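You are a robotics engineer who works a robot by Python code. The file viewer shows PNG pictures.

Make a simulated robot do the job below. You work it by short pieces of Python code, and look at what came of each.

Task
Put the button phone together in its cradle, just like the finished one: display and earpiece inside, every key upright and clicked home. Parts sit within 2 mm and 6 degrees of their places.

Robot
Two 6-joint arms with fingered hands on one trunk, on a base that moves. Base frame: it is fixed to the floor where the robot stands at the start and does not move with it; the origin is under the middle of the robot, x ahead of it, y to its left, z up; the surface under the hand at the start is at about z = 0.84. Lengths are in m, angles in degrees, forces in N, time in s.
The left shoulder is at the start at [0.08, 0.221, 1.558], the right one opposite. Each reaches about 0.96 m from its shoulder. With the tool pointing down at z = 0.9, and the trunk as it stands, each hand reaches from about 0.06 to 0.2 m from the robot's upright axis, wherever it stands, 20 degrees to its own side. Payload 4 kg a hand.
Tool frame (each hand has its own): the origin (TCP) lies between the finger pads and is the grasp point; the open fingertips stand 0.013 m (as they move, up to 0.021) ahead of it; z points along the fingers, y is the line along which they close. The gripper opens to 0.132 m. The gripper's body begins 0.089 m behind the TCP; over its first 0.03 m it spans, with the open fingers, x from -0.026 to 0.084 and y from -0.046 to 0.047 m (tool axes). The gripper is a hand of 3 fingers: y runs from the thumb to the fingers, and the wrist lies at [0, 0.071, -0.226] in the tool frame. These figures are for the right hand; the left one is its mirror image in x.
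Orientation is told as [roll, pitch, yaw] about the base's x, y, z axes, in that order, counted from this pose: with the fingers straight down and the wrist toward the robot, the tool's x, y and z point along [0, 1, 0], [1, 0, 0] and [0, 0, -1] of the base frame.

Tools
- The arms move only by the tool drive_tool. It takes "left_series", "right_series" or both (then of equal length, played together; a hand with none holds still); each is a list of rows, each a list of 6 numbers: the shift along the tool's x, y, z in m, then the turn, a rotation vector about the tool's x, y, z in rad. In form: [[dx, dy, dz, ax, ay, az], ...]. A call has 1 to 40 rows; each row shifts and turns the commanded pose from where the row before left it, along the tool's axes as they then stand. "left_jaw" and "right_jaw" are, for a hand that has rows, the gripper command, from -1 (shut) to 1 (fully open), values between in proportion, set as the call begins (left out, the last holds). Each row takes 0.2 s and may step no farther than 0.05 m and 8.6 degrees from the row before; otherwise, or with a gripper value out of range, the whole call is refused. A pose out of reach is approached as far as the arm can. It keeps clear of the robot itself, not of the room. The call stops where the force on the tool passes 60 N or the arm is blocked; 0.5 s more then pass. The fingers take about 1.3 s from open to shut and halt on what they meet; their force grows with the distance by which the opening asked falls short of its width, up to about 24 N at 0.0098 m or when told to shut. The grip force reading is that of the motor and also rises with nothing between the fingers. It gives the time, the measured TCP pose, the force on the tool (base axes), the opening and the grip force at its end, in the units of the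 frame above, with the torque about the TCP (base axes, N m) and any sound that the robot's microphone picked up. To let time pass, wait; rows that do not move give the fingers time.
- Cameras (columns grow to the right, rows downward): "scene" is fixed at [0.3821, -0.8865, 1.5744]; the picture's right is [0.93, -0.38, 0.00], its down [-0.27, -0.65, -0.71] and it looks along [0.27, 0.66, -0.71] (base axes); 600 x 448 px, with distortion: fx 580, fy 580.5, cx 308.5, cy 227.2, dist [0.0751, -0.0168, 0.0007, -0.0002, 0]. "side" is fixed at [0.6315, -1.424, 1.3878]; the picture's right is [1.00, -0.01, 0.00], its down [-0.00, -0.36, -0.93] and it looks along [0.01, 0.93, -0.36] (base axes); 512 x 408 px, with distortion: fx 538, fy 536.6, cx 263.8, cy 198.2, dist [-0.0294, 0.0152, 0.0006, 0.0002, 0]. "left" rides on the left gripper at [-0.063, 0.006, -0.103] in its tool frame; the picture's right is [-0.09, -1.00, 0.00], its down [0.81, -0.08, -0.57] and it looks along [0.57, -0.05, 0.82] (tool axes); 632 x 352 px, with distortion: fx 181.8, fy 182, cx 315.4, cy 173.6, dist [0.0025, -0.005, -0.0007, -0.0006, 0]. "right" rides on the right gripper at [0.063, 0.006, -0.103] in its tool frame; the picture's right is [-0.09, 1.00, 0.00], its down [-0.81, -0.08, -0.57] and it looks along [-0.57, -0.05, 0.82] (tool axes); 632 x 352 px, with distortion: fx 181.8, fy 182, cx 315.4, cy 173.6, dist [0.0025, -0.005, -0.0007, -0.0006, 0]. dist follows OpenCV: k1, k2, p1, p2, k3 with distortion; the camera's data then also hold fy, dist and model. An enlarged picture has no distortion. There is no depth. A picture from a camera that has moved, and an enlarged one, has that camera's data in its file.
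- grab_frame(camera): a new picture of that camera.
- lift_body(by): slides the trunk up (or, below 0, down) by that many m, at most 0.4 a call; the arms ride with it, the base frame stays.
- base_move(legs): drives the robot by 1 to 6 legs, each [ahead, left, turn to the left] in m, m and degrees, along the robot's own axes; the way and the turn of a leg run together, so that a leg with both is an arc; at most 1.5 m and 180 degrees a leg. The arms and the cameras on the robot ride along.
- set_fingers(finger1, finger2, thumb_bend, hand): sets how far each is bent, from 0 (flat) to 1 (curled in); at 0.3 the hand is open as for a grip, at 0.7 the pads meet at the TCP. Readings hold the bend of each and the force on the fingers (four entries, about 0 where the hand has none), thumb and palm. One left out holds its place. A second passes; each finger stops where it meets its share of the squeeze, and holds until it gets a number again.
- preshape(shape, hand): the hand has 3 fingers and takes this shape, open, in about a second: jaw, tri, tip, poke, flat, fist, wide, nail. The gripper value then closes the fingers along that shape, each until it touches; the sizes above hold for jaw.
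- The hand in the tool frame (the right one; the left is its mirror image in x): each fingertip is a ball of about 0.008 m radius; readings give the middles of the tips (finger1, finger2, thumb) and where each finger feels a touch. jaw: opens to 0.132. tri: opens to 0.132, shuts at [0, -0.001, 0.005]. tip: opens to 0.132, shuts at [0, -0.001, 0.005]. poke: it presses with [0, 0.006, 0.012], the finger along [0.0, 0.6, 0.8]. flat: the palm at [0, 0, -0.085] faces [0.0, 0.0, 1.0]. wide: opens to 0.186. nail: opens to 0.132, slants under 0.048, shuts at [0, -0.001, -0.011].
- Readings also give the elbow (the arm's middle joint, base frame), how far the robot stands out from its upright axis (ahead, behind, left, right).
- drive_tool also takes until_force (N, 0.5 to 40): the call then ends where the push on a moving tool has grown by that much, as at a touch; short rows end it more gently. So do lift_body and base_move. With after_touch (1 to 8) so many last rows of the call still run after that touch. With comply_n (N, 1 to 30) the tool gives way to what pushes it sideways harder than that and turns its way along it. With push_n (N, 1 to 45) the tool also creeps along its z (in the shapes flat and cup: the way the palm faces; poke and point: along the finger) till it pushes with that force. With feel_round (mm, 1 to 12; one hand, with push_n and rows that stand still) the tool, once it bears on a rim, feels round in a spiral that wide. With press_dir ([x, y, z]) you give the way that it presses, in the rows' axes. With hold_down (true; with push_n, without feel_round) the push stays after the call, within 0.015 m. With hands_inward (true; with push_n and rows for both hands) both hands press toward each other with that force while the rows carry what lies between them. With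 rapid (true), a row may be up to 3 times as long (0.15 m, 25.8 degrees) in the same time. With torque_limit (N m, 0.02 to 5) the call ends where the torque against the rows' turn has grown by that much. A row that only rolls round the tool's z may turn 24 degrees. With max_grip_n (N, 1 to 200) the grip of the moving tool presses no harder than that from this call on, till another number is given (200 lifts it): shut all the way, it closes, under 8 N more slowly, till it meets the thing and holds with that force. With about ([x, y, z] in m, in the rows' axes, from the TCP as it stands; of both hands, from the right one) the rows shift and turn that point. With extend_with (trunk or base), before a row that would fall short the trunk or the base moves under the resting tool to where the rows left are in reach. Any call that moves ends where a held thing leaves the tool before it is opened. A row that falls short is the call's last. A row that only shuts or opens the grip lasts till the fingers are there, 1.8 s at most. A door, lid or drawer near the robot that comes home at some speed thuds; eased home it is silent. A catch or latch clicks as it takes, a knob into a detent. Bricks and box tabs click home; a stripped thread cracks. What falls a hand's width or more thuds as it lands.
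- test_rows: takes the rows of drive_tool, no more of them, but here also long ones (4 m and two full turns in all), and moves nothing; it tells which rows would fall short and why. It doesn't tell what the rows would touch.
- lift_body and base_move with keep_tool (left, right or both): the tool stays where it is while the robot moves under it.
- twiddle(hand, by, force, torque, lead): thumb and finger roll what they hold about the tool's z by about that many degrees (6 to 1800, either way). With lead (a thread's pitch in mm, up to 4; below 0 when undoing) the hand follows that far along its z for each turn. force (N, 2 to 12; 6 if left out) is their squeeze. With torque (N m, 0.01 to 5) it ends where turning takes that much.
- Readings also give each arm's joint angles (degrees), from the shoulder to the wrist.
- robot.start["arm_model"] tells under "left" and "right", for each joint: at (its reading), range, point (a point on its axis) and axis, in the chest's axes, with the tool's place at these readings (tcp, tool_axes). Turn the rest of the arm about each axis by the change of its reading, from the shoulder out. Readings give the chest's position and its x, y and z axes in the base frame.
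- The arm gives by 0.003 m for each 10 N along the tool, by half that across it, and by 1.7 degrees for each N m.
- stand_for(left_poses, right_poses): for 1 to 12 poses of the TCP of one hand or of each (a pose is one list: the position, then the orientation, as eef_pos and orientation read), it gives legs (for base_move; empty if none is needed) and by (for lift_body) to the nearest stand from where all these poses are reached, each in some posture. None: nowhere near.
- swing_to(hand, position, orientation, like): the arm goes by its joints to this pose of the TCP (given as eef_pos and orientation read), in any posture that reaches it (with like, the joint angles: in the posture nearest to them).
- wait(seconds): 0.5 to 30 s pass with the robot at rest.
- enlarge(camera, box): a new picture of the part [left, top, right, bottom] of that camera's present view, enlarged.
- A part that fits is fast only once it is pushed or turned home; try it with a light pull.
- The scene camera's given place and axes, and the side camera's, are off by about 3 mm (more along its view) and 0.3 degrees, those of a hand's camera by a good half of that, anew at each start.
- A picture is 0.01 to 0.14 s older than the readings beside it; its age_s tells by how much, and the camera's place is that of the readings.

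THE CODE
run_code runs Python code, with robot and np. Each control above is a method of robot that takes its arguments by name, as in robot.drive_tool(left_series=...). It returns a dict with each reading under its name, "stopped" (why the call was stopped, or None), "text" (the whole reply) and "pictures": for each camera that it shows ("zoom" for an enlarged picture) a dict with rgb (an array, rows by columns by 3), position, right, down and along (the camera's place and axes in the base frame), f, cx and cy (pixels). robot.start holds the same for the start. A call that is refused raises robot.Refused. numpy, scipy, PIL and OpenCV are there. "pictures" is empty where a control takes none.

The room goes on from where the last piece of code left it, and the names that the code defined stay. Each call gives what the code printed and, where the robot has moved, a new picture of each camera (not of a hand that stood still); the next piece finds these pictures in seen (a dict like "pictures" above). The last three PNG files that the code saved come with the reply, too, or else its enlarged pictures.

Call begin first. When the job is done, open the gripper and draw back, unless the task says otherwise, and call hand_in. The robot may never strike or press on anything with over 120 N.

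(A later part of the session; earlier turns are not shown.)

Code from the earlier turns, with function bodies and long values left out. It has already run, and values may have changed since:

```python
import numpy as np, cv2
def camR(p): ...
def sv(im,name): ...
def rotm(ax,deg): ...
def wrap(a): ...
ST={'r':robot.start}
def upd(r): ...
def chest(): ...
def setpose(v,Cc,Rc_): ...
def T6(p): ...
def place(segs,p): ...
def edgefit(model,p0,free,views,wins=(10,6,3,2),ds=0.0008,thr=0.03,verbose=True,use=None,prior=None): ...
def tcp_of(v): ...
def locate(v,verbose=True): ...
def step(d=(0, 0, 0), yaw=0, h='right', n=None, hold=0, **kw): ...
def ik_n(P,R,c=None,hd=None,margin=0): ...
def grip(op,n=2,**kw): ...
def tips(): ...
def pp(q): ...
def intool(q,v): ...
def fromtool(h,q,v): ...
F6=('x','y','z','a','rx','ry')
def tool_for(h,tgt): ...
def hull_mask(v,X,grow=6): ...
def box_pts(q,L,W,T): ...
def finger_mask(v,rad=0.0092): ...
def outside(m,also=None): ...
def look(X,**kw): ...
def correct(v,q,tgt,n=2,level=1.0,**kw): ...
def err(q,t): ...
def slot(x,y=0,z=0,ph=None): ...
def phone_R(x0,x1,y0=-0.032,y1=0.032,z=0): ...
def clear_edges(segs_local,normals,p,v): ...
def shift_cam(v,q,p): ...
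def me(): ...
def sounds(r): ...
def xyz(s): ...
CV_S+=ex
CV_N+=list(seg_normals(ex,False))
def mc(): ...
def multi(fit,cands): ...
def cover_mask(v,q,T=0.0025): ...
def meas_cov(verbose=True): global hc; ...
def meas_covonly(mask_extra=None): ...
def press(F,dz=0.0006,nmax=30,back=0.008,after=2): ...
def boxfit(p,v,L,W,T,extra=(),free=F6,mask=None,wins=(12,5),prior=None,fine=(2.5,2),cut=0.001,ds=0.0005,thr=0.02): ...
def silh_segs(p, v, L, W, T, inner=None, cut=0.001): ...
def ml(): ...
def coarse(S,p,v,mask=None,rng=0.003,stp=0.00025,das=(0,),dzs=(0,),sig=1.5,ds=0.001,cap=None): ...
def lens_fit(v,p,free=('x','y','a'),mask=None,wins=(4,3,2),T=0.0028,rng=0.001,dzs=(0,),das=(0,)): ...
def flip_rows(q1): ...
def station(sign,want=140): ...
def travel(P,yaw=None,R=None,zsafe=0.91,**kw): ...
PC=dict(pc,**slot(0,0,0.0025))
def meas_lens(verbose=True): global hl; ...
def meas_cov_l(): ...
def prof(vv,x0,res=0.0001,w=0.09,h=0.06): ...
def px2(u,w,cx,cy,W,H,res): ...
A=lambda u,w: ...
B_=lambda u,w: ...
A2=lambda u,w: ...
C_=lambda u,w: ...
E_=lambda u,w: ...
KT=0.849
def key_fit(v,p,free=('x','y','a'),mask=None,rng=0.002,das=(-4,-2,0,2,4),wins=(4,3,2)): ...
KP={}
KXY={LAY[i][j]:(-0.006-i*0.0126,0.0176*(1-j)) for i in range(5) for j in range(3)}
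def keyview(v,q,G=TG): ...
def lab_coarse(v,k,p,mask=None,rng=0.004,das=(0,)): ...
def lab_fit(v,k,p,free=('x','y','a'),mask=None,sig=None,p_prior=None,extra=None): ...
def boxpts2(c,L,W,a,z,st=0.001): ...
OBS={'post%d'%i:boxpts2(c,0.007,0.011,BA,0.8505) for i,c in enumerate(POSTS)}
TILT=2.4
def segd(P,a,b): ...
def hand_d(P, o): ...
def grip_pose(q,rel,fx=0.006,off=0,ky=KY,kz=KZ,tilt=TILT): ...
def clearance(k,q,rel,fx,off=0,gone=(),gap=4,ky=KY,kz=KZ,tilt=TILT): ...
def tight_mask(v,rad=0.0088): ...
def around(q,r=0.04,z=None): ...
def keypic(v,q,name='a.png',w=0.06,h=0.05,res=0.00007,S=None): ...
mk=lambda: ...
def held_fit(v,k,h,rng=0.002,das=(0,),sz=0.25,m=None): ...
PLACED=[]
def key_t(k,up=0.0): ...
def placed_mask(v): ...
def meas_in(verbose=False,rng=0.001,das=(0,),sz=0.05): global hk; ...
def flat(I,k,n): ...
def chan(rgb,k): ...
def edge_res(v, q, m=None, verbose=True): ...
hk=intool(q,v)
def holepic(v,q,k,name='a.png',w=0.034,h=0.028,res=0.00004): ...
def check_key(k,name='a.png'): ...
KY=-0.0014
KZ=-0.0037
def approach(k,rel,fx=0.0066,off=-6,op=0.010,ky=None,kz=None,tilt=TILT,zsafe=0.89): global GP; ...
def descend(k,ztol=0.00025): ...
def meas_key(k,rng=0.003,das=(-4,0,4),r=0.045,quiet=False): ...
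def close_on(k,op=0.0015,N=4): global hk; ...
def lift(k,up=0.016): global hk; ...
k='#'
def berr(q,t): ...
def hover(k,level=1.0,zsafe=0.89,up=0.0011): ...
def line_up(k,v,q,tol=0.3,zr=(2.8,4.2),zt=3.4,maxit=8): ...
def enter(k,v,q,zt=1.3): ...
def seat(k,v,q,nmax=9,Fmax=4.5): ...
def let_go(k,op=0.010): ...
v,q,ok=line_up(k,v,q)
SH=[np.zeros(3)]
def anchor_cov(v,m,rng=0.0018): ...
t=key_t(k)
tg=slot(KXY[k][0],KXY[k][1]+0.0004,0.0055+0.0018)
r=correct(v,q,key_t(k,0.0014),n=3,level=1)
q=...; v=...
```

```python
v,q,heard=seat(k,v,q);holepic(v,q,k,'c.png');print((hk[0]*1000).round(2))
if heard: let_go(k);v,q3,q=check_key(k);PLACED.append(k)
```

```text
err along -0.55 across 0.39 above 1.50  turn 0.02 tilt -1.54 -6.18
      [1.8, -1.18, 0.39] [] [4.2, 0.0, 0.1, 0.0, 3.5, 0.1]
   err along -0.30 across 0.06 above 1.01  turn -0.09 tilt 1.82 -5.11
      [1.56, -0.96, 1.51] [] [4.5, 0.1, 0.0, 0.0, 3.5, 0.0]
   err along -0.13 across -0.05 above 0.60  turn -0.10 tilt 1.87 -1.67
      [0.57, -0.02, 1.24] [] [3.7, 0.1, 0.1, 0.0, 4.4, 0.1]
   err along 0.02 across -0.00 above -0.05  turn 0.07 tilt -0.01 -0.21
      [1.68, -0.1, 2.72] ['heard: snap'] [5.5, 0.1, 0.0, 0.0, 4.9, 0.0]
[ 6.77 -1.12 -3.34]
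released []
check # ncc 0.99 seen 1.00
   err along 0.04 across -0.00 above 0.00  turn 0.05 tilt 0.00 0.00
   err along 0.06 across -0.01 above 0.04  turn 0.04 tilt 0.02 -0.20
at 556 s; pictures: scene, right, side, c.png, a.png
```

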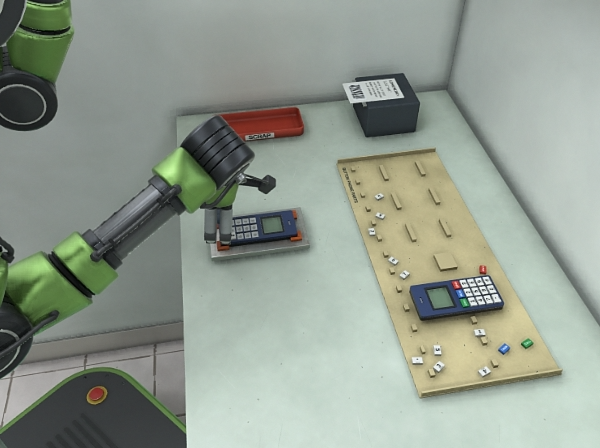

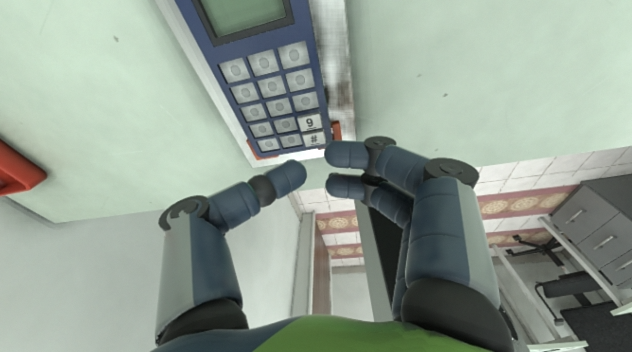

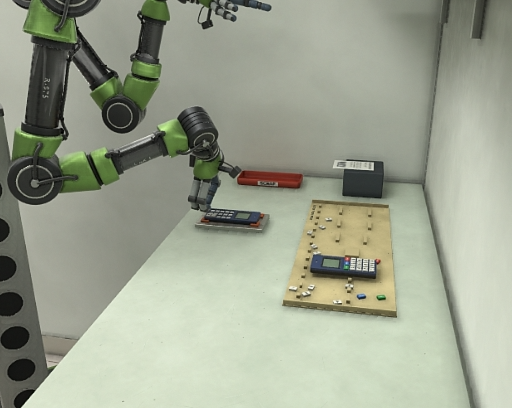

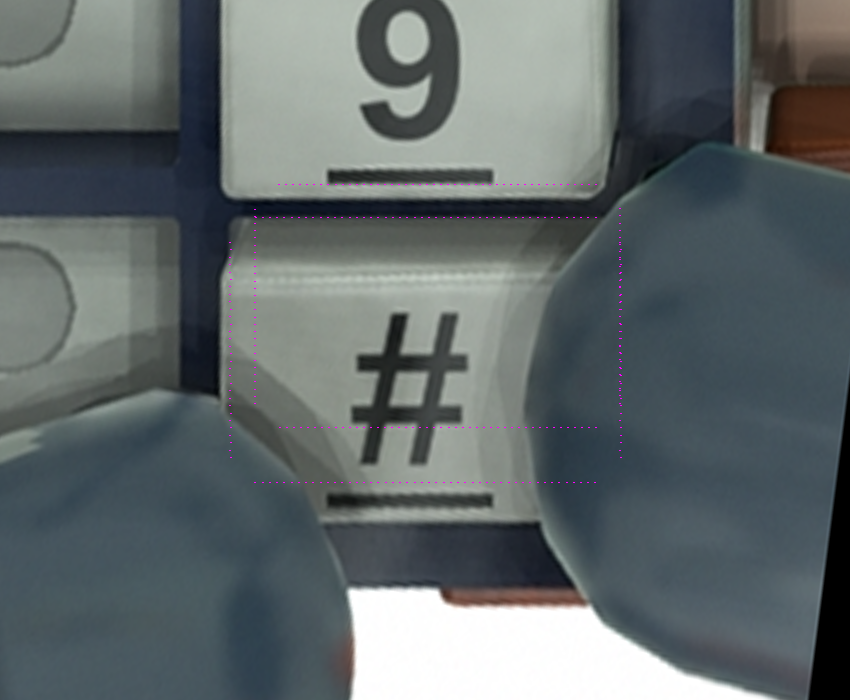

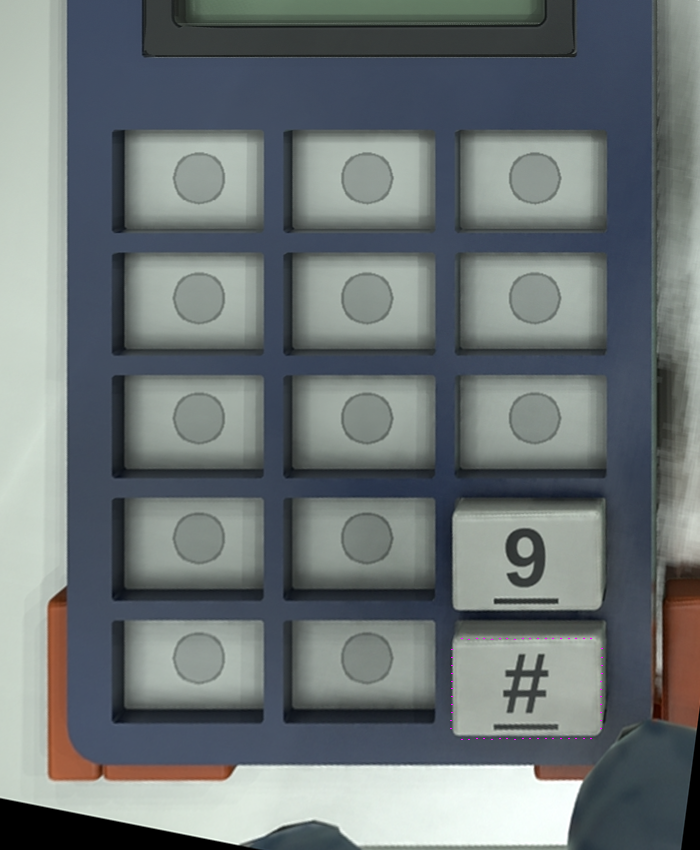

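```python
def hand_parts(P,o,o2=None):
    o2=o if o2 is None else o2;yt=-o/2-8.9
    def slab(P,xc,hw,a,b,r):
        d2=segd(P[:,1:],a,b)-r;dx=np.abs(P[:,0]-xc)-hw
        return np.where((d2>0)&(dx>0),np.hypot(d2,dx),np.maximum(d2,dx))
    out=[]
    for xc,oo in ((12,o),(-12,o2)):
        yf=oo/2+8.3
        out.append(np.min([segd(P,[xc,yf,-11],[xc,yf+24,-16])-8.2,slab(P,xc,4.6,[yf-4,-2.8],[yf+3.5,-3.0],1.0),slab(P,xc,9,[yf+24,-16],[yf+24.1,-16],8.2),slab(P,xc,9,[yf+24,-16],[yf+45,-50],9)]))
    out.append(np.min([segd(P,[0,yt,-11.7],[0,yt-19,-25])-8.2,slab(P,0,4.6,[yt+0.5,-2.2],[yt-6,-6.2],1.0),slab(P,0,10,[yt-19,-25],[yt-40,-50],10)]))
    return out
def obstacles(k,q):
    ob=dict(OBS)
    for j in KP:
        if j!=k and j not in PLACED: ob['key'+j]=boxpts2([KP[j]['x'],KP[j]['y']],0.010,0.015,KP[j]['a'],KT)
    ob={n:X[np.linalg.norm(X[:,:2]-[q['x'],q['y']],axis=1)<0.075] for n,X in ob.items()}
    return {n:X for n,X in ob.items() if len(X)}
def clear2(k,q,rel,fx,off,tilt=TILT,op=10,ky=None,kz=None,ob=None):
    P,R=grip_pose(q,rel,fx,off,KY if ky is None else ky,KZ if kz is None else kz,tilt);oc=-1 if rel in(0,180) else 4;res=[]
    for n,X in (ob or obstacles(k,q)).items():
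        L=(X-P)@R*1000;a=hand_parts(L,op if rel in(90,270) else op-5);b=hand_parts(L,oc if fx>0 else oc-6,oc-6 if fx>0 else oc)
        if not n.startswith('key'): b[1 if fx>0 else 0]=9
        d=np.minimum(a,b);res.append((round(float(d.min()),1),n,['f1','f2','th'][d.argmin()]))
    return sorted(res)[:2]
def options(k,rels=(270,90,180,0),sides=(1,-1),yr=(68,292)):
    q=KP[k];ob=obstacles(k,q);print(k)
    for rel in rels:
        for sg in sides:
            best=[]
            for off in ((-15,-11,-7,-3,1) if rel in(90,270) else (-20,-15,-10,-5)):
                yaw=(q['a']+rel+off*sg)%360
                if not yr[0]<yaw<yr[1]: continue
                for fx in (0.0055,0.0066,0.0077):
                    for tilt in (2.4,-1):
                        c=clear2(k,q,rel,fx*sg,off*sg,tilt,ob=ob);best.append((min(c[0][0],2.5)-0.02*abs(off+7)-100*abs(fx-0.0066)-0.08*abs(tilt-2.4),round(yaw),fx*sg,off*sg,tilt,c))
            if best: b=max(best);print('   rel',rel,'yaw %d fx %.4f off %d tilt %.1f'%b[1:5],b[5])
for j in KP:
    if j not in PLACED: options(j)
```

```text
6
   rel 270 yaw 129 fx 0.0066 off 1 tilt -1.0 [(2.0, 'post2', 'f2'), (6.2, 'post3', 'f1')]
   rel 270 yaw 127 fx -0.0055 off -1 tilt -1.0 [(-0.5, 'post2', 'f2'), (0.9, 'post3', 'f1')]
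   rel 0 yaw 213 fx 0.0055 off -5 tilt -1.0 [(0.3, 'post3', 'f1'), (3.9, 'key2', 'f1')]
   rel 0 yaw 238 fx -0.0077 off 20 tilt -1.0 [(-0.5, 'post3', 'f2'), (3.9, 'key2', 'f2')]
0
   rel 90 yaw 177 fx 0.0066 off -15 tilt -1.0 [(-0.5, 'post1', 'f2'), (2.1, 'rail1', 'th')]
   rel 90 yaw 199 fx -0.0066 off 7 tilt 2.4 [(0.2, 'post2', 'f1'), (0.3, 'rail1', 'th')]
   rel 180 yaw 262 fx 0.0066 off -20 tilt -1.0 [(2.9, 'post2', 'f2'), (4.8, 'key6', 'f2')]
   rel 180 yaw 287 fx -0.0055 off 5 tilt -1.0 [(-4.5, 'rail1', 'f1'), (9.0, 'post0', 'f1')]
   rel 0 yaw 97 fx 0.0055 off -5 tilt -1.0 [(2.4, 'rail3', 'f2'), (5.9, 'rail1', 'th')]
   rel 0 yaw 122 fx -0.0077 off 20 tilt -1.0 [(0.6, 'post1', 'f1'), (6.8, 'rail1', 'th')]
2
   rel 270 yaw 238 fx 0.0077 off -15 tilt -1.0 [(-0.0, 'post4', 'f1'), (1.5, 'post3', 'th')]
   rel 270 yaw 256 fx -0.0066 off 3 tilt 2.4 [(-0.8, 'post3', 'th'), (-0.7, 'post4', 'f1')]
   rel 90 yaw 70 fx 0.0066 off -3 tilt 2.4 [(-1.1, 'post4', 'th'), (1.6, 'key6', 'f2')]
   rel 90 yaw 88 fx -0.0077 off 15 tilt -1.0 [(-1.2, 'post3', 'f2'), (4.5, 'post4', 'th')]
   rel 180 yaw 158 fx 0.0066 off -5 tilt 2.4 [(4.4, 'post3', 'th'), (9.0, 'post2', 'f2')]
   rel 180 yaw 183 fx -0.0055 off 20 tilt 2.4 [(1.7, 'post4', 'th'), (9.0, 'post2', 'f1')]
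*
   rel 90 yaw 144 fx 0.0066 off -15 tilt 2.4 [(2.6, 'post10', 'th'), (6.7, 'key5', 'th')]
   rel 90 yaw 166 fx -0.0066 off 7 tilt 2.4 [(3.1, 'key3', 'th'), (3.9, 'post11', 'th')]
   rel 180 yaw 239 fx 0.0066 off -10 tilt 2.4 [(2.9, 'post11', 'f1'), (3.3, 'lip', 'f1')]
   rel 180 yaw 269 fx -0.0066 off 20 tilt -1.0 [(-0.6, 'key3', 'f1'), (-0.1, 'post10', 'th')]
   rel 0 yaw 89 fx -0.0077 off 20 tilt -1.0 [(1.1, 'post10', 'f2'), (7.8, 'post9', 'f2')]
5
   rel 270 yaw 247 fx 0.0055 off 1 tilt -1.0 [(0.5, 'key3', 'f1'), (1.4, 'key*', 'f2')]
   rel 270 yaw 245 fx -0.0055 off -1 tilt -1.0 [(1.1, 'key3', 'f2'), (2.1, 'post11', 'f2')]
   rel 90 yaw 73 fx -0.0066 off 7 tilt -1.0 [(0.1, 'phone', 'f1'), (0.5, 'key3', 'th')]
   rel 180 yaw 151 fx 0.0066 off -5 tilt -1.0 [(-1.4, 'post10', 'f1'), (2.6, 'post9', 'f2')]
   rel 180 yaw 161 fx -0.0066 off 5 tilt -1.0 [(-1.0, 'post10', 'f2'), (-0.3, 'key3', 'f1')]
3
   rel 90 yaw 204 fx 0.0066 off 1 tilt -1.0 [(-1.9, 'post11', 'f1'), (-0.5, 'key*', 'f2')]
   rel 90 yaw 210 fx -0.0066 off 7 tilt -1.0 [(-2.2, 'post11', 'f2'), (-2.0, 'lip', 'f1')]
   rel 180 yaw 288 fx 0.0055 off -5 tilt -1.0 [(-1.6, 'lip', 'f2'), (0.1, 'post11', 'f2')]
   rel 0 yaw 93 fx 0.0077 off -20 tilt -1.0 [(-0.1, 'key5', 'f2'), (0.9, 'post10', 'f1')]
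   rel 0 yaw 118 fx -0.0077 off 5 tilt -1.0 [(0.1, 'post11', 'f1'), (1.2, 'post10', 'f2')]
4
   rel 270 yaw 172 fx 0.0066 off -15 tilt 2.4 [(-1.0, 'post14', 'th'), (-0.3, 'lip', 'f1')]
   rel 270 yaw 202 fx -0.0077 off 15 tilt -1.0 [(-3.7, 'lip', 'f1'), (-0.9, 'post14', 'th')]
   rel 180 yaw 92 fx 0.0055 off -5 tilt -1.0 [(-2.0, 'post14', 'f2'), (-0.8, 'lip', 'th')]
   rel 180 yaw 102 fx -0.0055 off 5 tilt 2.4 [(-1.5, 'lip', 'th'), (6.3, 'post14', 'f2')]
   rel 0 yaw 257 fx 0.0066 off -20 tilt -1.0 [(-4.6, 'lip', 'f1'), (9.0, 'post11', 'f2')]
   rel 0 yaw 287 fx -0.0066 off 10 tilt -1.0 [(-4.7, 'lip', 'f2'), (0.5, 'post14', 'f1')]
1
   rel 90 yaw 163 fx 0.0055 off 1 tilt 2.4 [(0.3, 'phone', 'f2'), (3.1, 'post12', 'f2')]
   rel 90 yaw 177 fx -0.0055 off 15 tilt 2.4 [(0.6, 'post13', 'th'), (8.6, 'post12', 'f2')]
   rel 180 yaw 247 fx 0.0066 off -5 tilt -1.0 [(-2.2, 'phone', 'th'), (-2.2, 'post13', 'f1')]
   rel 180 yaw 257 fx -0.0055 off 5 tilt 2.4 [(-1.8, 'post13', 'f2'), (0.1, 'phone', 'th')]
   rel 0 yaw 77 fx -0.0055 off 5 tilt 2.4 [(-8.3, 'phone', 'f2'), (-1.4, 'post12', 'f2')]
MENU
   rel 270 yaw 199 fx 0.0055 off 1 tilt -1.0 [(-0.9, 'post13', 'f2'), (0.5, 'post14', 'f1')]
   rel 270 yaw 197 fx -0.0066 off -1 tilt -1.0 [(2.7, 'post14', 'f1'), (2.8, 'lip', 'f1')]
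   rel 180 yaw 98 fx 0.0066 off -10 tilt -1.0 [(3.0, 'post13', 'f1'), (3.4, 'key1', 'f1')]
   rel 180 yaw 123 fx -0.0066 off 15 tilt -1.0 [(2.4, 'post13', 'f2'), (3.3, 'key1', 'f2')]
   rel 0 yaw 278 fx 0.0055 off -10 tilt -1.0 [(0.7, 'lip', 'f2'), (1.7, 'post14', 'f2')]
CALL
   rel 90 yaw 184 fx 0.0066 off -7 tilt -1.0 [(3.8, 'keyMENU', 'f2'), (8.2, 'post13', 'f2')]
   rel 90 yaw 198 fx -0.0066 off 7 tilt -1.0 [(2.8, 'keyMENU', 'f2'), (5.3, 'lip', 'f1')]
   rel 180 yaw 266 fx 0.0066 off -15 tilt 2.4 [(3.6, 'lip', 'f2'), (4.9, 'keyMENU', 'f2')]
   rel 180 yaw 286 fx -0.0066 off 5 tilt 2.4 [(5.1, 'lip', 'f2'), (9.0, 'phone', 'f1')]
   rel 0 yaw 96 fx 0.0066 off -5 tilt 2.4 [(9.0, 'lip', 'f2'), (9.0, 'phone', 'f2')]
   rel 0 yaw 106 fx -0.0055 off 5 tilt 2.4 [(3.0, 'keyMENU', 'f1'), (8.3, 'phone', 'f2')]
8
   rel 270 yaw 116 fx 0.0055 off 1 tilt -1.0 [(-0.6, 'post5', 'f1'), (3.1, 'post4', 'f2')]
   rel 270 yaw 122 fx -0.0066 off 7 tilt -1.0 [(-2.1, 'post5', 'f2'), (1.7, 'post6', 'th')]
   rel 90 yaw 288 fx 0.0066 off -7 tilt -1.0 [(-2.1, 'post6', 'f2'), (-0.8, 'post5', 'th')]
   rel 0 yaw 190 fx 0.0077 off -15 tilt -1.0 [(0.6, 'post6', 'f1'), (0.7, 'post5', 'f2')]
   rel 0 yaw 220 fx -0.0055 off 15 tilt -1.0 [(1.2, 'key7', 'f1'), (1.6, 'post6', 'f1')]
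7
   rel 90 yaw 204 fx 0.0077 off 1 tilt -1.0 [(-1.8, 'post6', 'f2'), (0.6, 'post7', 'f1')]
   rel 90 yaw 202 fx -0.0055 off -1 tilt -1.0 [(0.4, 'phone', 'f1'), (0.7, 'post7', 'f1')]
   rel 180 yaw 288 fx 0.0077 off -5 tilt 2.4 [(-7.9, 'phone', 'f2'), (-2.0, 'post7', 'f2')]
   rel 0 yaw 93 fx 0.0077 off -20 tilt 2.4 [(0.0, 'post6', 'f1'), (0.7, 'key8', 'f1')]
   rel 0 yaw 118 fx -0.0066 off 5 tilt 2.4 [(-0.1, 'phone', 'th'), (0.4, 'post6', 'f2')]
END
   rel 270 yaw 222 fx 0.0066 off -15 tilt 2.4 [(-8.2, 'phone', 'f1'), (5.9, 'pad', 'f2')]
   rel 270 yaw 252 fx -0.0066 off 15 tilt 2.4 [(-8.2, 'phone', 'f2'), (9.0, 'pad', 'f1')]
   rel 90 yaw 68 fx -0.0077 off 11 tilt 2.4 [(-4.2, 'phone', 'th'), (8.0, 'pad', 'f1')]
   rel 180 yaw 142 fx 0.0066 off -5 tilt -1.0 [(-0.1, 'pad', 'f1'), (9.0, 'phone', 'f2')]
   rel 180 yaw 152 fx -0.0066 off 5 tilt -1.0 [(-0.1, 'pad', 'f2'), (0.8, 'phone', 'f1')]
at 556 s; pictures: none, as the robot has not moved
```

```python
DZB=[0.0]
def close_on(k,op=0.0022,N=2.6):
    global hk
    r=grip(op,n=3,max_grip_n=N);print('closed',r['right_opening'],r['right_finger forces'],r.get('right_touch'),r['right_mean force'],tips()[:,1:].round(4).tolist())
    v=look(around(KP[k],0.045));locate(v,verbose=False);m=tight_mask(v)
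    q,s=lab_coarse(v,k,KP[k],m,0.003,range(-12,13,3));q=lab_fit(v,k,q,('x','y','a','rx','ry'),mask=m,sig=dict(rx=6,ry=6));hk=intool(q,v)
    q6=lab_fit(v,k,q,F6,mask=m);DZB[0]=q6['z']-q['z']
    print('   ncc %.2f'%s,pp(q),(hk[0]*1000).round(2),'label depth bias %.2f'%(DZB[0]*1000));ff=r['right_finger forces']
    return v,q,(s>0.8 and ff[4]>1.0 and max(ff[:2])>1.0)
def held_fit(v,k,h,rng=0.002,das=(0,),sz=0.25,m=None):
    m=tight_mask(v) if m is None else m;q0=fromtool(h,KP[k],v)
    q,s=lab_coarse(v,k,q0,m,rng,das);q6=lab_fit(v,k,q,F6,mask=m,sig=dict(z=1.0,rx=8,ry=8),p_prior=q0)
    w=min(1,sz/0.5);z=q0['z']+w*np.clip(q6['z']-DZB[0]-q0['z'],-0.001,0.001)
    c=v['position'];X=c+(xyz(q6)-c)*(z-c[2])/(q6['z']-c[2])
    q=lab_fit(v,k,dict(q6,x=X[0],y=X[1],z=X[2]),('x','y','a','rx','ry'),mask=m,sig=dict(rx=8,ry=8),p_prior=q0);q['ncc']=s;q['zl']=(q6['z']-DZB[0]-z)*1000
    return q
k='6'
for off in (-4,-1,1):
    for tilt in (2.4,1,0): print(off,tilt,clear2(k,KP[k],270,0.0066,off,tilt))
v=approach(k,270,off=0,tilt=1.0,kz=-0.0038);v=descend(k);v,q,ok=close_on(k);keypic(v,q)
if ok: v,q=lift(k);keypic(v,q,'b.png')
```

```text
-4 2.4 [(-0.3, 'post2', 'f1'), (5.1, 'post1', 'f2')]
-4 1 [(0.3, 'post2', 'f1'), (5.8, 'post1', 'f2')]
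-4 0 [(0.7, 'post2', 'f1'), (6.4, 'post1', 'f2')]
-1 2.4 [(0.4, 'post2', 'f1'), (5.7, 'post1', 'f2')]
-1 1 [(1.0, 'post2', 'f1'), (6.4, 'post1', 'f2')]
-1 0 [(1.4, 'post2', 'f1'), (6.6, 'post3', 'f1')]
1 2.4 [(0.6, 'post2', 'f2'), (6.1, 'post3', 'f1')]
1 1 [(1.2, 'post2', 'f2'), (6.1, 'post3', 'f1')]
1 0 [(1.6, 'post2', 'f2'), (6.2, 'post3', 'f1')]
located: inliers 13 of 13 shift [ 0.02 -0.02  0.63  0.    0.02 -0.07]
   key 6 ncc 1.00 seen 1.00 res 0.017 xy 784.79 -235.7 a -141.3 in tool [ 5.58 -2.33 20.96]
   servo 0 [  1.69  -0.48 -20.23] [0.16 0.16 0.06]
   servo 1 [-0.21 -0.29  0.64] [0.2  0.08 0.13]
   servo 0 [-0.2  -0.29 -3.87] [0.2  0.07 0.12]
   servo 1 [-0.27  0.07 -0.15] [0.17 0.07 0.1 ]
   forces [0.0, 0.0, 0.0, 0.0, 0.1, 0.1] None
closed 0.0025 [2.7, 0.0, 0.1, 0.1, 2.8, 0.0] [[0.0077, 0.0066, -0.0027], None, [0.004, -0.0069, -0.001]] [-0.08, -0.44, 1.26] [[0.0117, -0.0096], [0.0063, -0.012], [-0.0101, -0.0118]]
   ncc 0.94 x=784.71 y=-235.24 z=849.00 a=-132.51 rx=0.32 ry=4.27 n=0.99 med=0.05 [ 6.05 -0.61  0.15] label depth bias 3.32
lifted 0.0026 [2.4, 0.0, 0.0, 0.1, 2.5, 0.0] [[0.0067, 0.007, -0.0029], None, [0.0051, -0.008, -0.0025]] []
   in hand [ 5.88 -0.85  0.15] x=784.37 y=-234.06 z=860.77 a=-132.06 rx=0.75 ry=1.45 n=0.99 med=0.05
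at 575 s; pictures: scene, right, side, a.png, b.png
```

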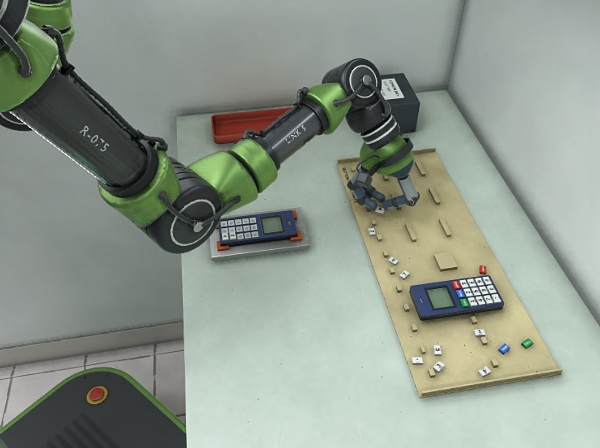

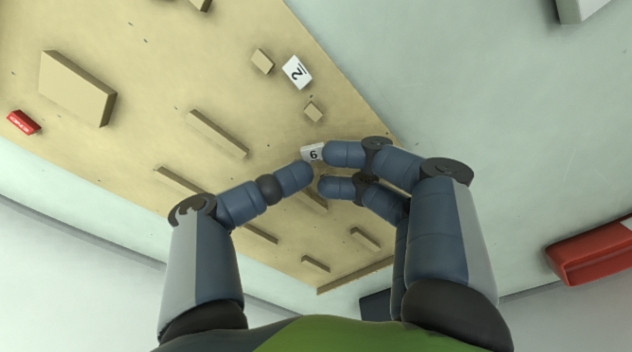

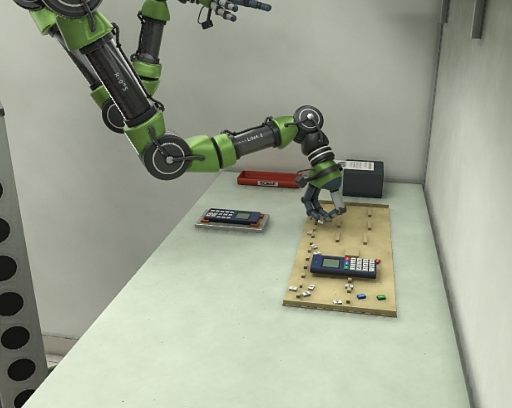

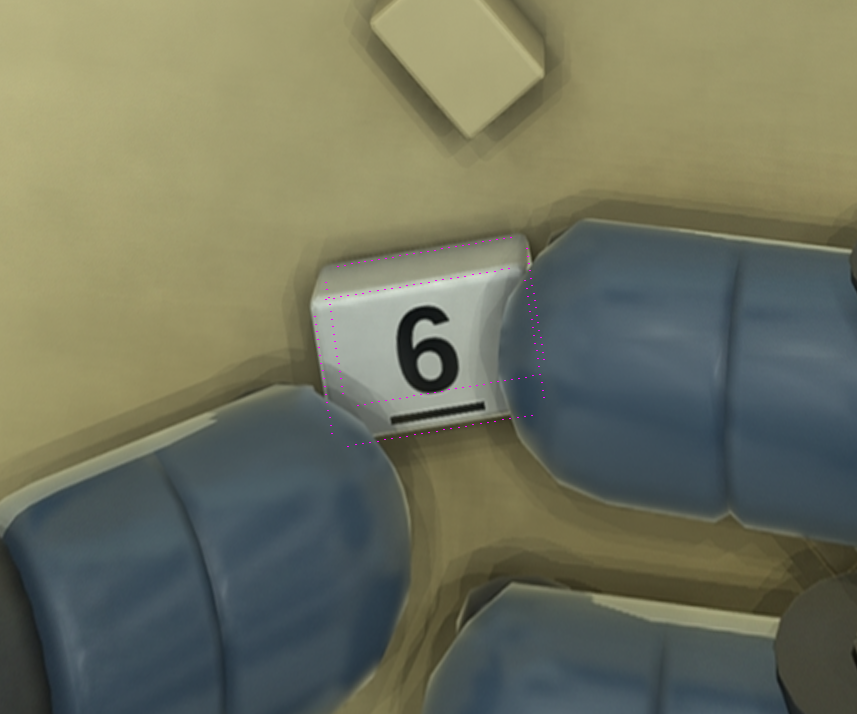

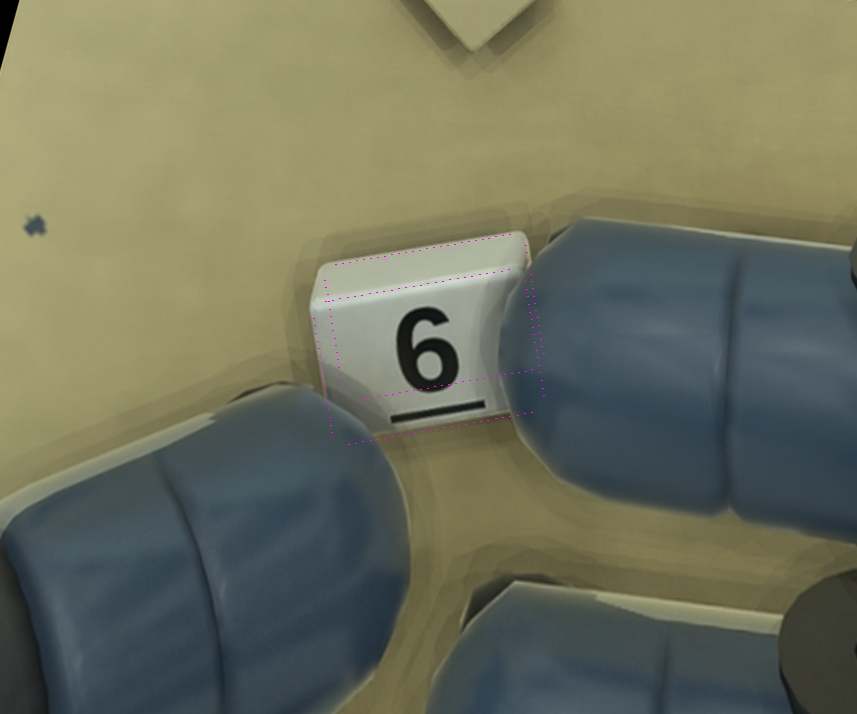

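```python
DZB[0]=0.0002
q6=lab_fit(v,k,q,F6,mask=tight_mask(v));hk=intool(q6,v);print((hk[0]*1000).round(2))
v,q=v,held_fit(v,k,hk,0.001,(0,),sz=0.5);hk=intool(q,v);print((hk[0]*1000).round(2),pp(q))
def close_on(k,v0,op=0.0022,N=2.6):
    global hk
    r=grip(op,n=3,max_grip_n=N);print('closed',r['right_opening'],r['right_finger forces'],r.get('right_touch'),r['right_mean force'],tips()[:,1:].round(4).tolist())
    v=look(around(KP[k],0.03));m=tight_mask(v)
    p0,R0=tcp_of(v0);p1,R1=tcp_of(v);setpose(v,v['position']+p0-p1+[0,0,0.0002],camR(v).T)
    q,s=lab_coarse(v,k,KP[k],m,0.003,range(-12,16,3));q=lab_fit(v,k,q,('x','y','a','rx','ry'),mask=m,sig=dict(rx=6,ry=6));hk=intool(q,v)
    q6=lab_fit(v,k,q,F6,mask=m);b=q6['z']-q['z'];DZB[0]=float(np.clip(0.6*b,-0.0005,0.0005))
    print('   ncc %.2f'%s,pp(q),(hk[0]*1000).round(2),'label depth bias %.2f'%(b*1000));ff=r['right_finger forces']
    return v,q,(s>0.8 and ff[4]>1.0 and max(ff[:2])>1.0)
def meas_in(verbose=False,rng=0.001,das=(0,),sz=0.2):
    global hk
    v=look(phone_R(-0.066,0.048,-0.031,0.031,0.003));fm=tight_mask(v)
    q=held_fit(v,k,hk,rng,das,sz,fm);h=intool(q,v)
    a=anchor_cov(v,hull_mask(v,box_pts(q,0.010,0.015,0.0055),4)|finger_mask(v)|placed_mask(v))
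    q=fromtool(h,q,v);ok=q['ncc']>0.7 and q['med']<0.15
    if ok: hk=h
    print('   held',(h[0]*1000).round(2),'zl %.2f'%q['zl'],end='')
    if verbose or not ok: print(' ncc %.2f res %.3f'%(q['ncc'],q['med']),'cover',a['n'],round(a['med'],2))
    if not ok: keypic(v,q);raise RuntimeError('key not seen in the hand')
    return v,q
def hover(k,zsafe=0.89,up=0.0012):
    t=key_t(k);P,R=tool_for(hk,key_t(k,0.0025+0.011));travel(P,R=R,zsafe=zsafe);upd(robot.wait(seconds=0.6))
    v,q=meas_in(True,0.002,(-3,0,3),sz=0.4);err(q,t)
    for i in range(4):
        correct(v,q,key_t(k,0.0025+0.0045),n=3,level=0.8 if i==0 else 1);v,q=meas_in();err(q,t)
        if max(abs(q['rx']),abs(q['ry']))<1.5: break
    correct(v,q,key_t(k,0.0025+up),n=2,level=0);v,q=meas_in();err(q,t)
    return v,q
v,q=hover(k);print(berr(q,key_t(k)),ST['r']['right_finger forces'],ST['r']['right_opening'],ST['r']['right_orientation']);holepic(v,q,k)
```

```text
[ 7.84 -0.61 -3.36]
[ 7.72 -0.63 -3.16] x=782.75 y=-234.98 z=864.07 a=-132.28 rx=0.66 ry=-2.02 n=0.99 med=0.02
   held [ 7.94 -0.71 -3.04] zl -0.03 ncc 0.95 res 0.051 cover 437 0.06
   err along -0.34 across -0.66 above 14.31  turn -0.78 tilt -2.81 -2.00
   held [ 7.9  -0.72 -2.99] zl -0.07   err along 0.53 across 0.37 above 6.94  turn 0.13 tilt -0.87 -0.56
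   held [ 7.9  -0.71 -2.97] zl -0.02   err along -0.76 across -0.61 above 3.51  turn 0.13 tilt -0.85 -0.72
[-0.69069046 -0.69205374  3.51194522] [2.6, 0.1, 0.1, 0.0, 2.7, 0.0] 0.0018 [-3.5, 1.7, -110.2]
at 591 s; pictures: scene, right, side, a.png
```

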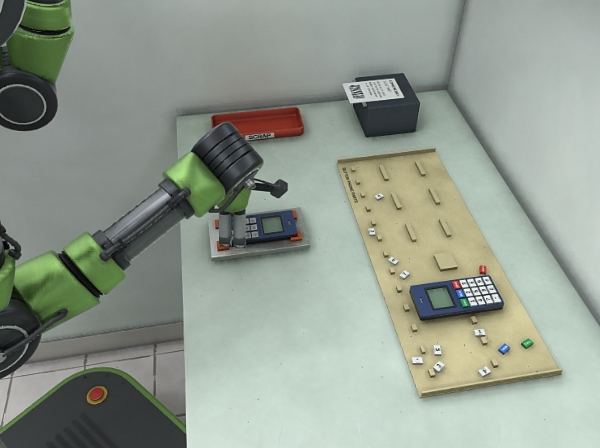

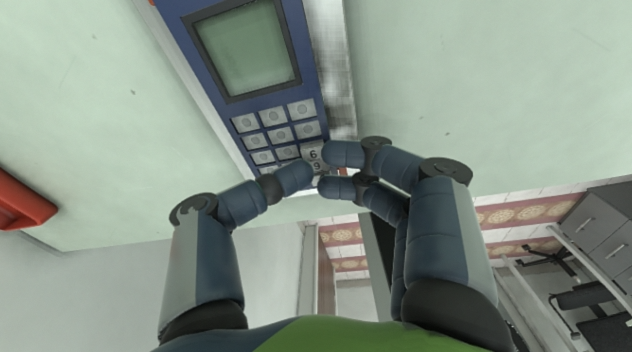

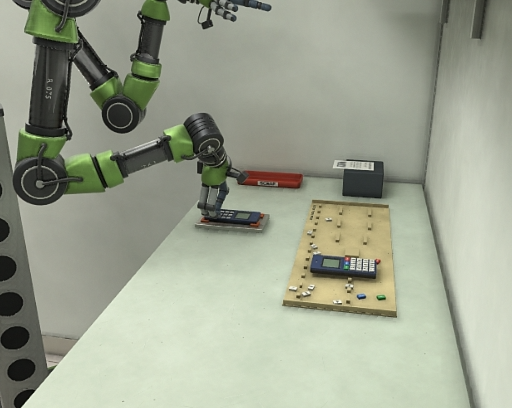

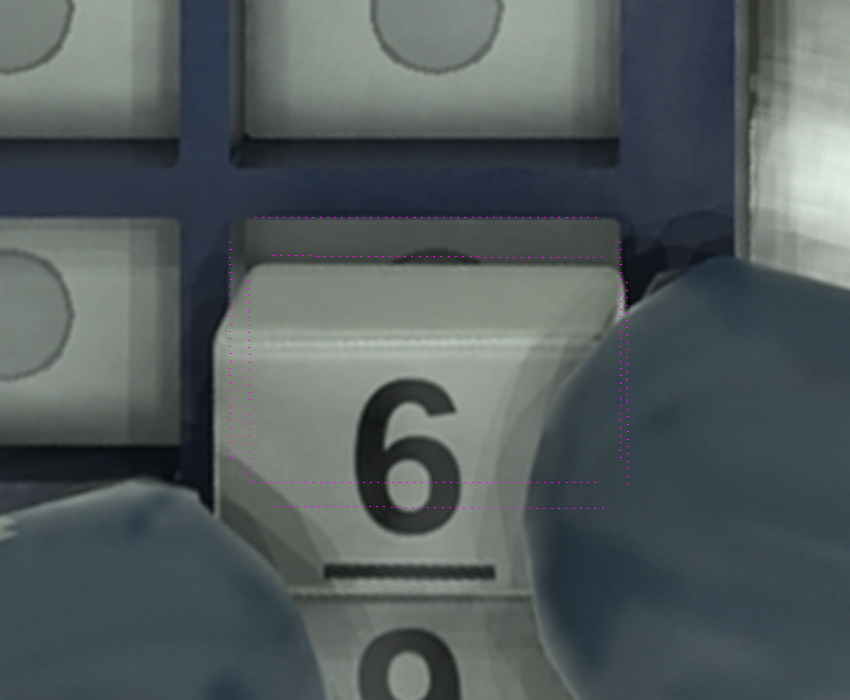

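```python
def finish(k,v,q,Fmax=4.5):
    v,q,ok=line_up(k,v,q);holepic(v,q,k,'b.png')
    if not ok: print('not lined up');return v,q,False
    v,q=enter(k,v,q);v,q,heard=seat(k,v,q,Fmax=Fmax);holepic(v,q,k,'c.png')
    if not heard: print('no snap yet',ST['r'].get('right_touch'));return v,q,False
    let_go(k);v,q3,q=check_key(k);PLACED.append(k);return v,q,True
v,q,ok=finish(k,v,q)
```

```text
held [ 7.9  -0.72 -2.96] zl -0.01   err along 0.06 across -0.41 above 3.80  turn 0.13 tilt -0.83 -0.41
   held [ 7.92 -0.72 -2.99] zl 0.04   err along 0.14 across -0.08 above 3.20  turn 0.11 tilt -0.77 -0.43
   held [ 7.89 -0.67 -3.02] zl 0.09   err along 0.17 across 0.38 above 1.70  turn -0.06 tilt -0.71 -1.08
    [-0.9, -0.8, 1.2] [2.9, 0.0, 0.0, 0.0, 2.6, 0.0] []
   held [ 7.88 -0.53 -3.04] zl 0.03   err along 0.10 across 0.33 above 1.14  turn -0.08 tilt -0.22 -2.03
      [-0.32, -0.8, -0.13] [] [3.2, 0.1, 0.1, 0.0, 2.5, 0.1]
   held [ 7.92 -0.35 -3.1 ] zl 0.07   err along 0.15 across 0.27 above 0.70  turn -0.17 tilt 0.43 -1.81
      [-0.05, -1.1, 0.19] [] [3.5, 0.1, 0.1, 0.1, 2.3, 0.0]
   held [ 7.95 -0.25 -3.15] zl 0.08   err along 0.16 across 0.24 above 0.21  turn -0.24 tilt 0.67 -1.66
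      [-0.2, -1.07, 0.44] [] [3.6, 0.1, 0.0, 0.0, 2.3, 0.0]
   held [ 7.97 -0.24 -3.09] zl -0.09   err along 0.24 across 0.26 above -0.03  turn -0.25 tilt 0.61 0.06
      [0.03, -1.53, 1.66] [] [3.7, 0.0, 0.0, 0.0, 2.4, 0.0]
   held [ 7.94 -0.24 -3.05] zl -0.07   err along 0.22 across 0.28 above -0.07  turn -0.25 tilt 0.68 0.12
      [-0.38, -1.61, 1.09] [] [3.8, 0.0, 0.0, 0.0, 2.4, 0.0]
   held [ 7.78  0.01 -3.22] zl 0.26   err along -0.14 across 0.02 above -0.28  turn -0.29 tilt 0.35 0.39
      [-0.51, -1.63, 3.57] ['heard: snap'] [4.9, 0.0, 0.0, 0.1, 2.7, 0.1]
released []
check 6 ncc 0.99 seen 1.00
   err along 0.03 across -0.03 above 0.00  turn -0.06 tilt 0.00 0.00
   err along -0.12 across 0.02 above -0.29  turn -0.17 tilt 0.45 0.65
at 600 s; pictures: scene, right, side, b.png, c.png, a.png
```

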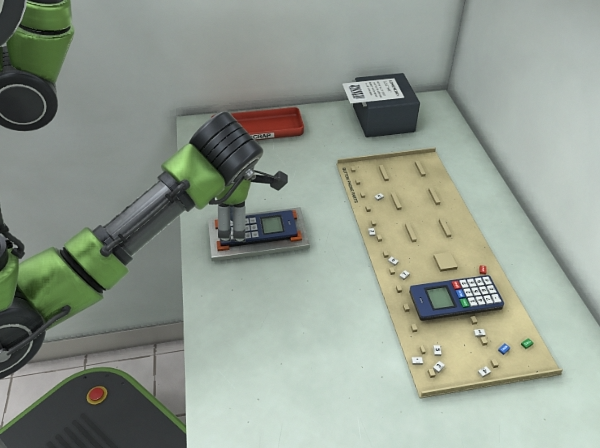

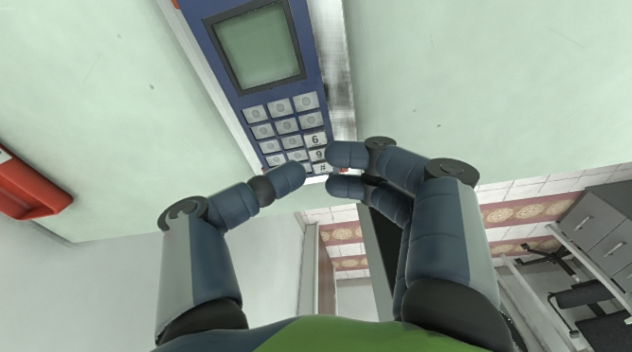

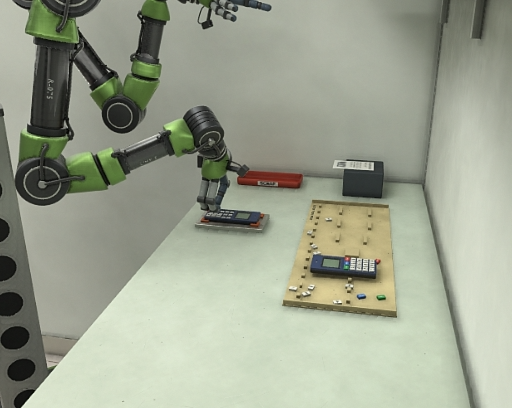

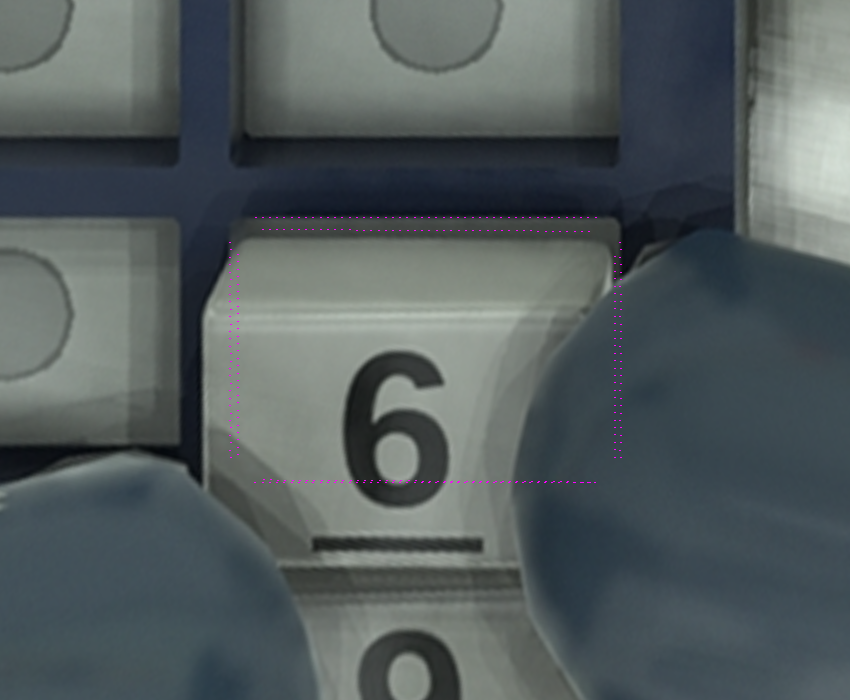

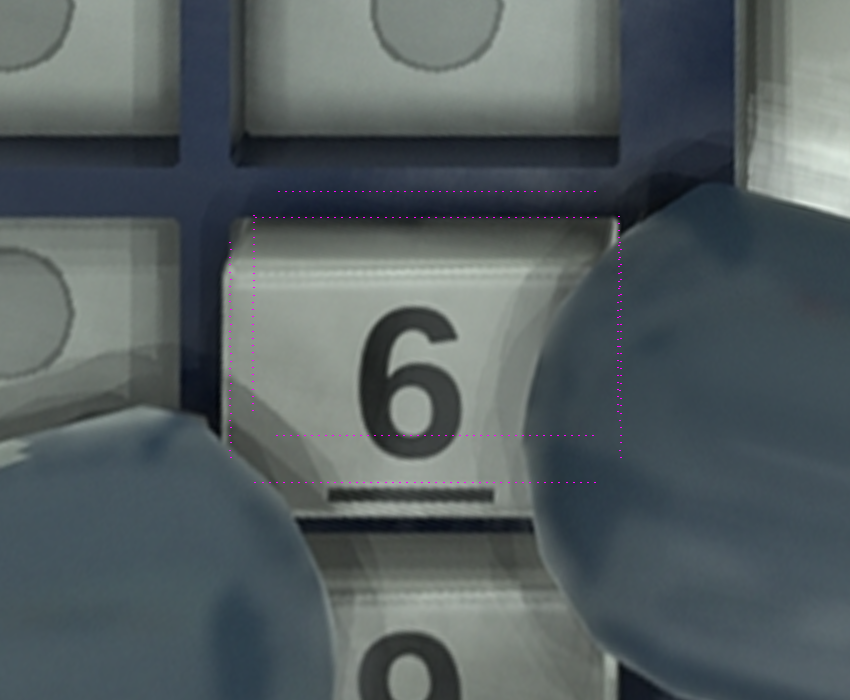

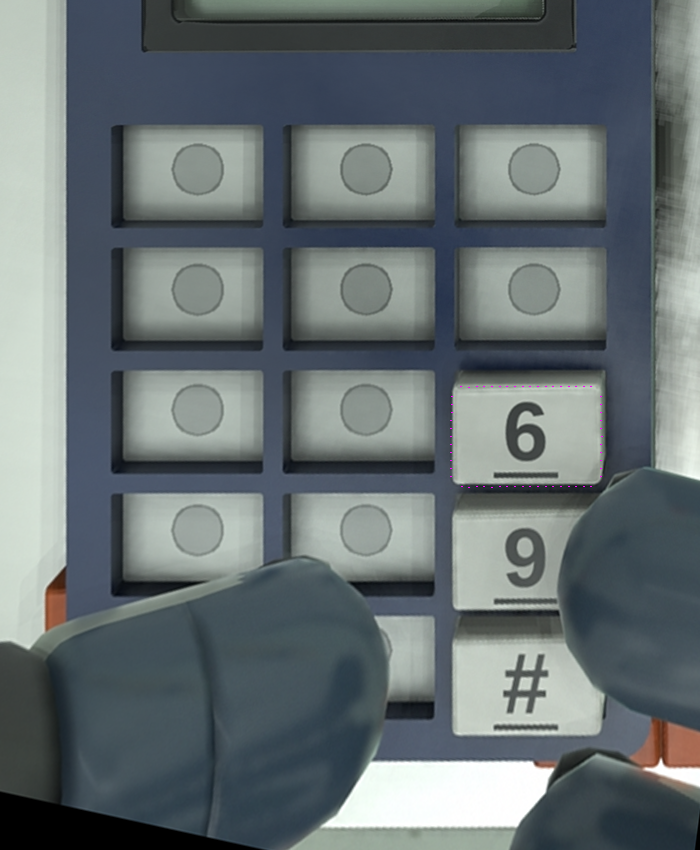

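```python
c0=chest()[0].copy();print(c0,ST['r']['right_joint angles'])
def reach(P,R,cz,margin=1.5): return ik_n(P,R,c=np.r_[c0[:2],cz],margin=margin)
for j in ['*','7','1','CALL','3','0']:
    s=''
    for cz in (1.40,1.45,1.5,1.55,1.6,1.65):
        ok=[a for a in (-12,-8,-4,0,6,12,20) if reach(*grip_pose(key_t(j),90,0.007,a,KY,KZ),cz) is not None];s+=' %.2f:%s'%(cz,ok[0] if ok else None)
    print(j,s)
for j,rel,off in [('*',90,-12),('CALL',90,-7),('1',90,0),('MENU',270,-7),('4',270,-7),('END',270,-7),('END',180,-7),('3',90,-7),('5',270,-7),('7',90,-7),('8',270,-7),('2',270,-7),('0',90,-7)]:
    print(j,rel,round((KP[j]['a']+rel+off)%360),[cz for cz in (1.2,1.25,1.3,1.35,1.40,1.45,1.5,1.55,1.6) if reach(*grip_pose(KP[j],rel,0.007,off,KY,KZ),cz) is not None])
```

```text
[ 0.1068 -0.2025  1.4004] [8.6, -20.0, 0.0, 128.3, 33.1, -82.1, 134.1]
Traceback (most recent call last):
  File "code146", line 6, in <module>
    ok=[a for a in (-12,-8,-4,0,6,12,20) if reach(*grip_pose(key_t(j),90,0.007,a,KY,KZ),cz) is not None];s+=' %.2f:%s'%(cz,ok[0] if ok else None)
                                            ~~~~~^^^^^^^^^^^^^^^^^^^^^^^^^^^^^^^^^^^^^^^^^^
  File "code146", line 2, in reach
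    def reach(P,R,cz,margin=1.5): return ik_n(P,R,c=np.r_[c0[:2],cz],margin=margin)
                                         ~~~~^^^^^^^^^^^^^^^^^^^^^^^^^^^^^^^^^^^^^^
TypeError: loop of ufunc does not support argument 0 of type NoneType which has no callable radians method
at 600 s; pictures: none, as the robot has not moved
```

```python
print(chest())
def reach(P,R,cz,margin=1.5): return ik_n(P,R,c=np.r_[c0[:2],cz],hd=chest()[1],margin=margin)
for j in ['*','7','1','CALL','3','0']:
    s=''
    for cz in (1.40,1.45,1.5,1.55,1.6,1.65):
        ok=[a for a in (-12,-8,-4,0,6,12,20) if reach(*grip_pose(key_t(j),90,0.007,a,KY,KZ),cz) is not None];s+=' %.2f:%s'%(cz,ok[0] if ok else None)
    print(j,s)
for j,rel,off in [('*',90,-12),('CALL',90,-7),('1',90,0),('MENU',270,-7),('4',270,-7),('END',270,-7),('END',180,-7),('3',90,-7),('5',270,-7),('7',90,-7),('8',270,-7),('2',270,-7),('0',90,-7)]:
    print(j,rel,round((KP[j]['a']+rel+off)%360),[cz for cz in (1.2,1.25,1.3,1.35,1.40,1.45,1.5,1.55,1.6) if reach(*grip_pose(KP[j],rel,0.007,off,KY,KZ),cz) is not None])
```

```text
(array([ 0.1068, -0.2025,  1.4004]), 28.1)
*  1.40:None 1.45:None 1.50:None 1.55:12 1.60:-12 1.65:-12
7  1.40:None 1.45:None 1.50:None 1.55:12 1.60:-12 1.65:-12
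1  1.40:None 1.45:None 1.50:20 1.55:6 1.60:-12 1.65:-12
CALL  1.40:None 1.45:None 1.50:20 1.55:0 1.60:-12 1.65:-12
3  1.40:None 1.45:None 1.50:20 1.55:0 1.60:-12 1.65:-12
0  1.40:None 1.45:None 1.50:None 1.55:12 1.60:-12 1.65:-12
* 90 147 [1.2, 1.25, 1.3, 1.35, 1.4, 1.45, 1.5, 1.55, 1.6]
CALL 90 184 [1.2, 1.25, 1.3, 1.35, 1.4, 1.45, 1.5]
1 90 162 [1.6]
MENU 270 191 [1.2, 1.25, 1.3, 1.35, 1.4, 1.45, 1.5, 1.55]
4 270 180 [1.2, 1.25, 1.3, 1.35, 1.4, 1.45, 1.5, 1.55, 1.6]
END 270 230 [1.2, 1.25, 1.3, 1.35, 1.4, 1.45, 1.5]
END 180 140 [1.2, 1.25, 1.3, 1.35, 1.4, 1.45, 1.5]
3 90 196 [1.2, 1.25, 1.3, 1.35, 1.4, 1.45, 1.5, 1.55, 1.6]
5 270 239 [1.25, 1.3, 1.35, 1.4, 1.45, 1.5, 1.55, 1.6]
7 90 196 [1.2, 1.25, 1.3, 1.35, 1.4, 1.45, 1.5, 1.55, 1.6]
8 270 108 [1.25, 1.3, 1.35, 1.4, 1.45, 1.5, 1.55, 1.6]
2 270 246 [1.2, 1.25, 1.3, 1.35, 1.4, 1.45, 1.5, 1.55, 1.6]
0 90 185 [1.2, 1.25, 1.3, 1.35, 1.4, 1.45, 1.5, 1.55, 1.6]
at 600 s; pictures: none, as the robot has not moved
```

```python
r=robot.grab_frame(camera='left');sv(cv2.resize(r['pictures']['left']['rgb'],None,fx=2,fy=2),'c.png');print(r['pictures']['left']['position'],r['pictures']['left']['along'],ST['r']['left_eef_pos'],ST['r'].get('left_elbow'))
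k='*'
for off in (-14,-10,-6): print(off,clear2(k,KP[k],90,0.0066,off,2.4))
v=approach(k,90,off=-11);v=descend(k);v,q,ok=close_on(k,v);keypic(v,q)
if ok: v,q=lift(k);keypic(v,q,'b.png')
```

```text
[0.5108 0.0203 1.3084] [ 0.8088 -0.4855  0.3319] [0.6105, -0.0384, 1.3415] [0.2642, 0.0208, 1.0781]
-14 [(2.5, 'post10', 'th'), (6.6, 'key5', 'th')]
-10 [(1.9, 'post10', 'th'), (6.3, 'key5', 'th')]
-6 [(1.4, 'post10', 'th'), (6.5, 'key5', 'th')]
located: inliers 16 of 16 shift [-0.01  0.35 -0.69 -0.    0.01 -0.03]
   key * ncc 0.99 seen 1.00 res 0.012 xy 697.28 -522.95 a 68.5 in tool [ 6.15 -0.27 20.46]
   servo 0 [  0.06   0.47 -19.69] [-0.07 -0.2   0.03]
   servo 1 [ 0.41 -0.21 -1.69] [-0.08 -0.2  -0.01]
   servo 2 [ 0.15 -0.33  0.62] [-0.06 -0.14  0.01]
   servo 0 [ 0.14 -0.34 -3.87] [-0.06 -0.14  0.01]
   servo 1 [-0.4  -0.36 -0.17] [-0.11 -0.18 -0.04]
   forces [0.1, 0.1, 0.0, 0.0, 0.1, 0.0] None
closed 0.0038 [2.9, 0.1, 0.1, 0.0, 3.5, 0.1] [[0.0065, 0.0056, -0.0013], None, [0.0045, -0.0086, -0.0023]] [0.15, 0.09, 0.65] [[0.0106, -0.0095], [0.0077, -0.0123], [-0.0103, -0.0123]]
   ncc 0.96 x=698.21 y=-522.86 z=849.00 a=67.98 rx=-0.23 ry=1.43 n=1.00 med=0.02 [ 6.54 -1.97 -3.32] label depth bias 0.46
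lifted 0.0038 [2.6, 0.1, 0.1, 0.1, 2.5, 0.0] [[0.0072, 0.0063, -0.0025], None, [0.0051, -0.0093, -0.0027]] []
   in hand [ 6.49 -1.95 -3.32] x=698.15 y=-523.39 z=864.23 a=67.87 rx=0.03 ry=3.03 n=1.00 med=0.02
at 620 s; pictures: scene, right, side, c.png, a.png, b.png
```

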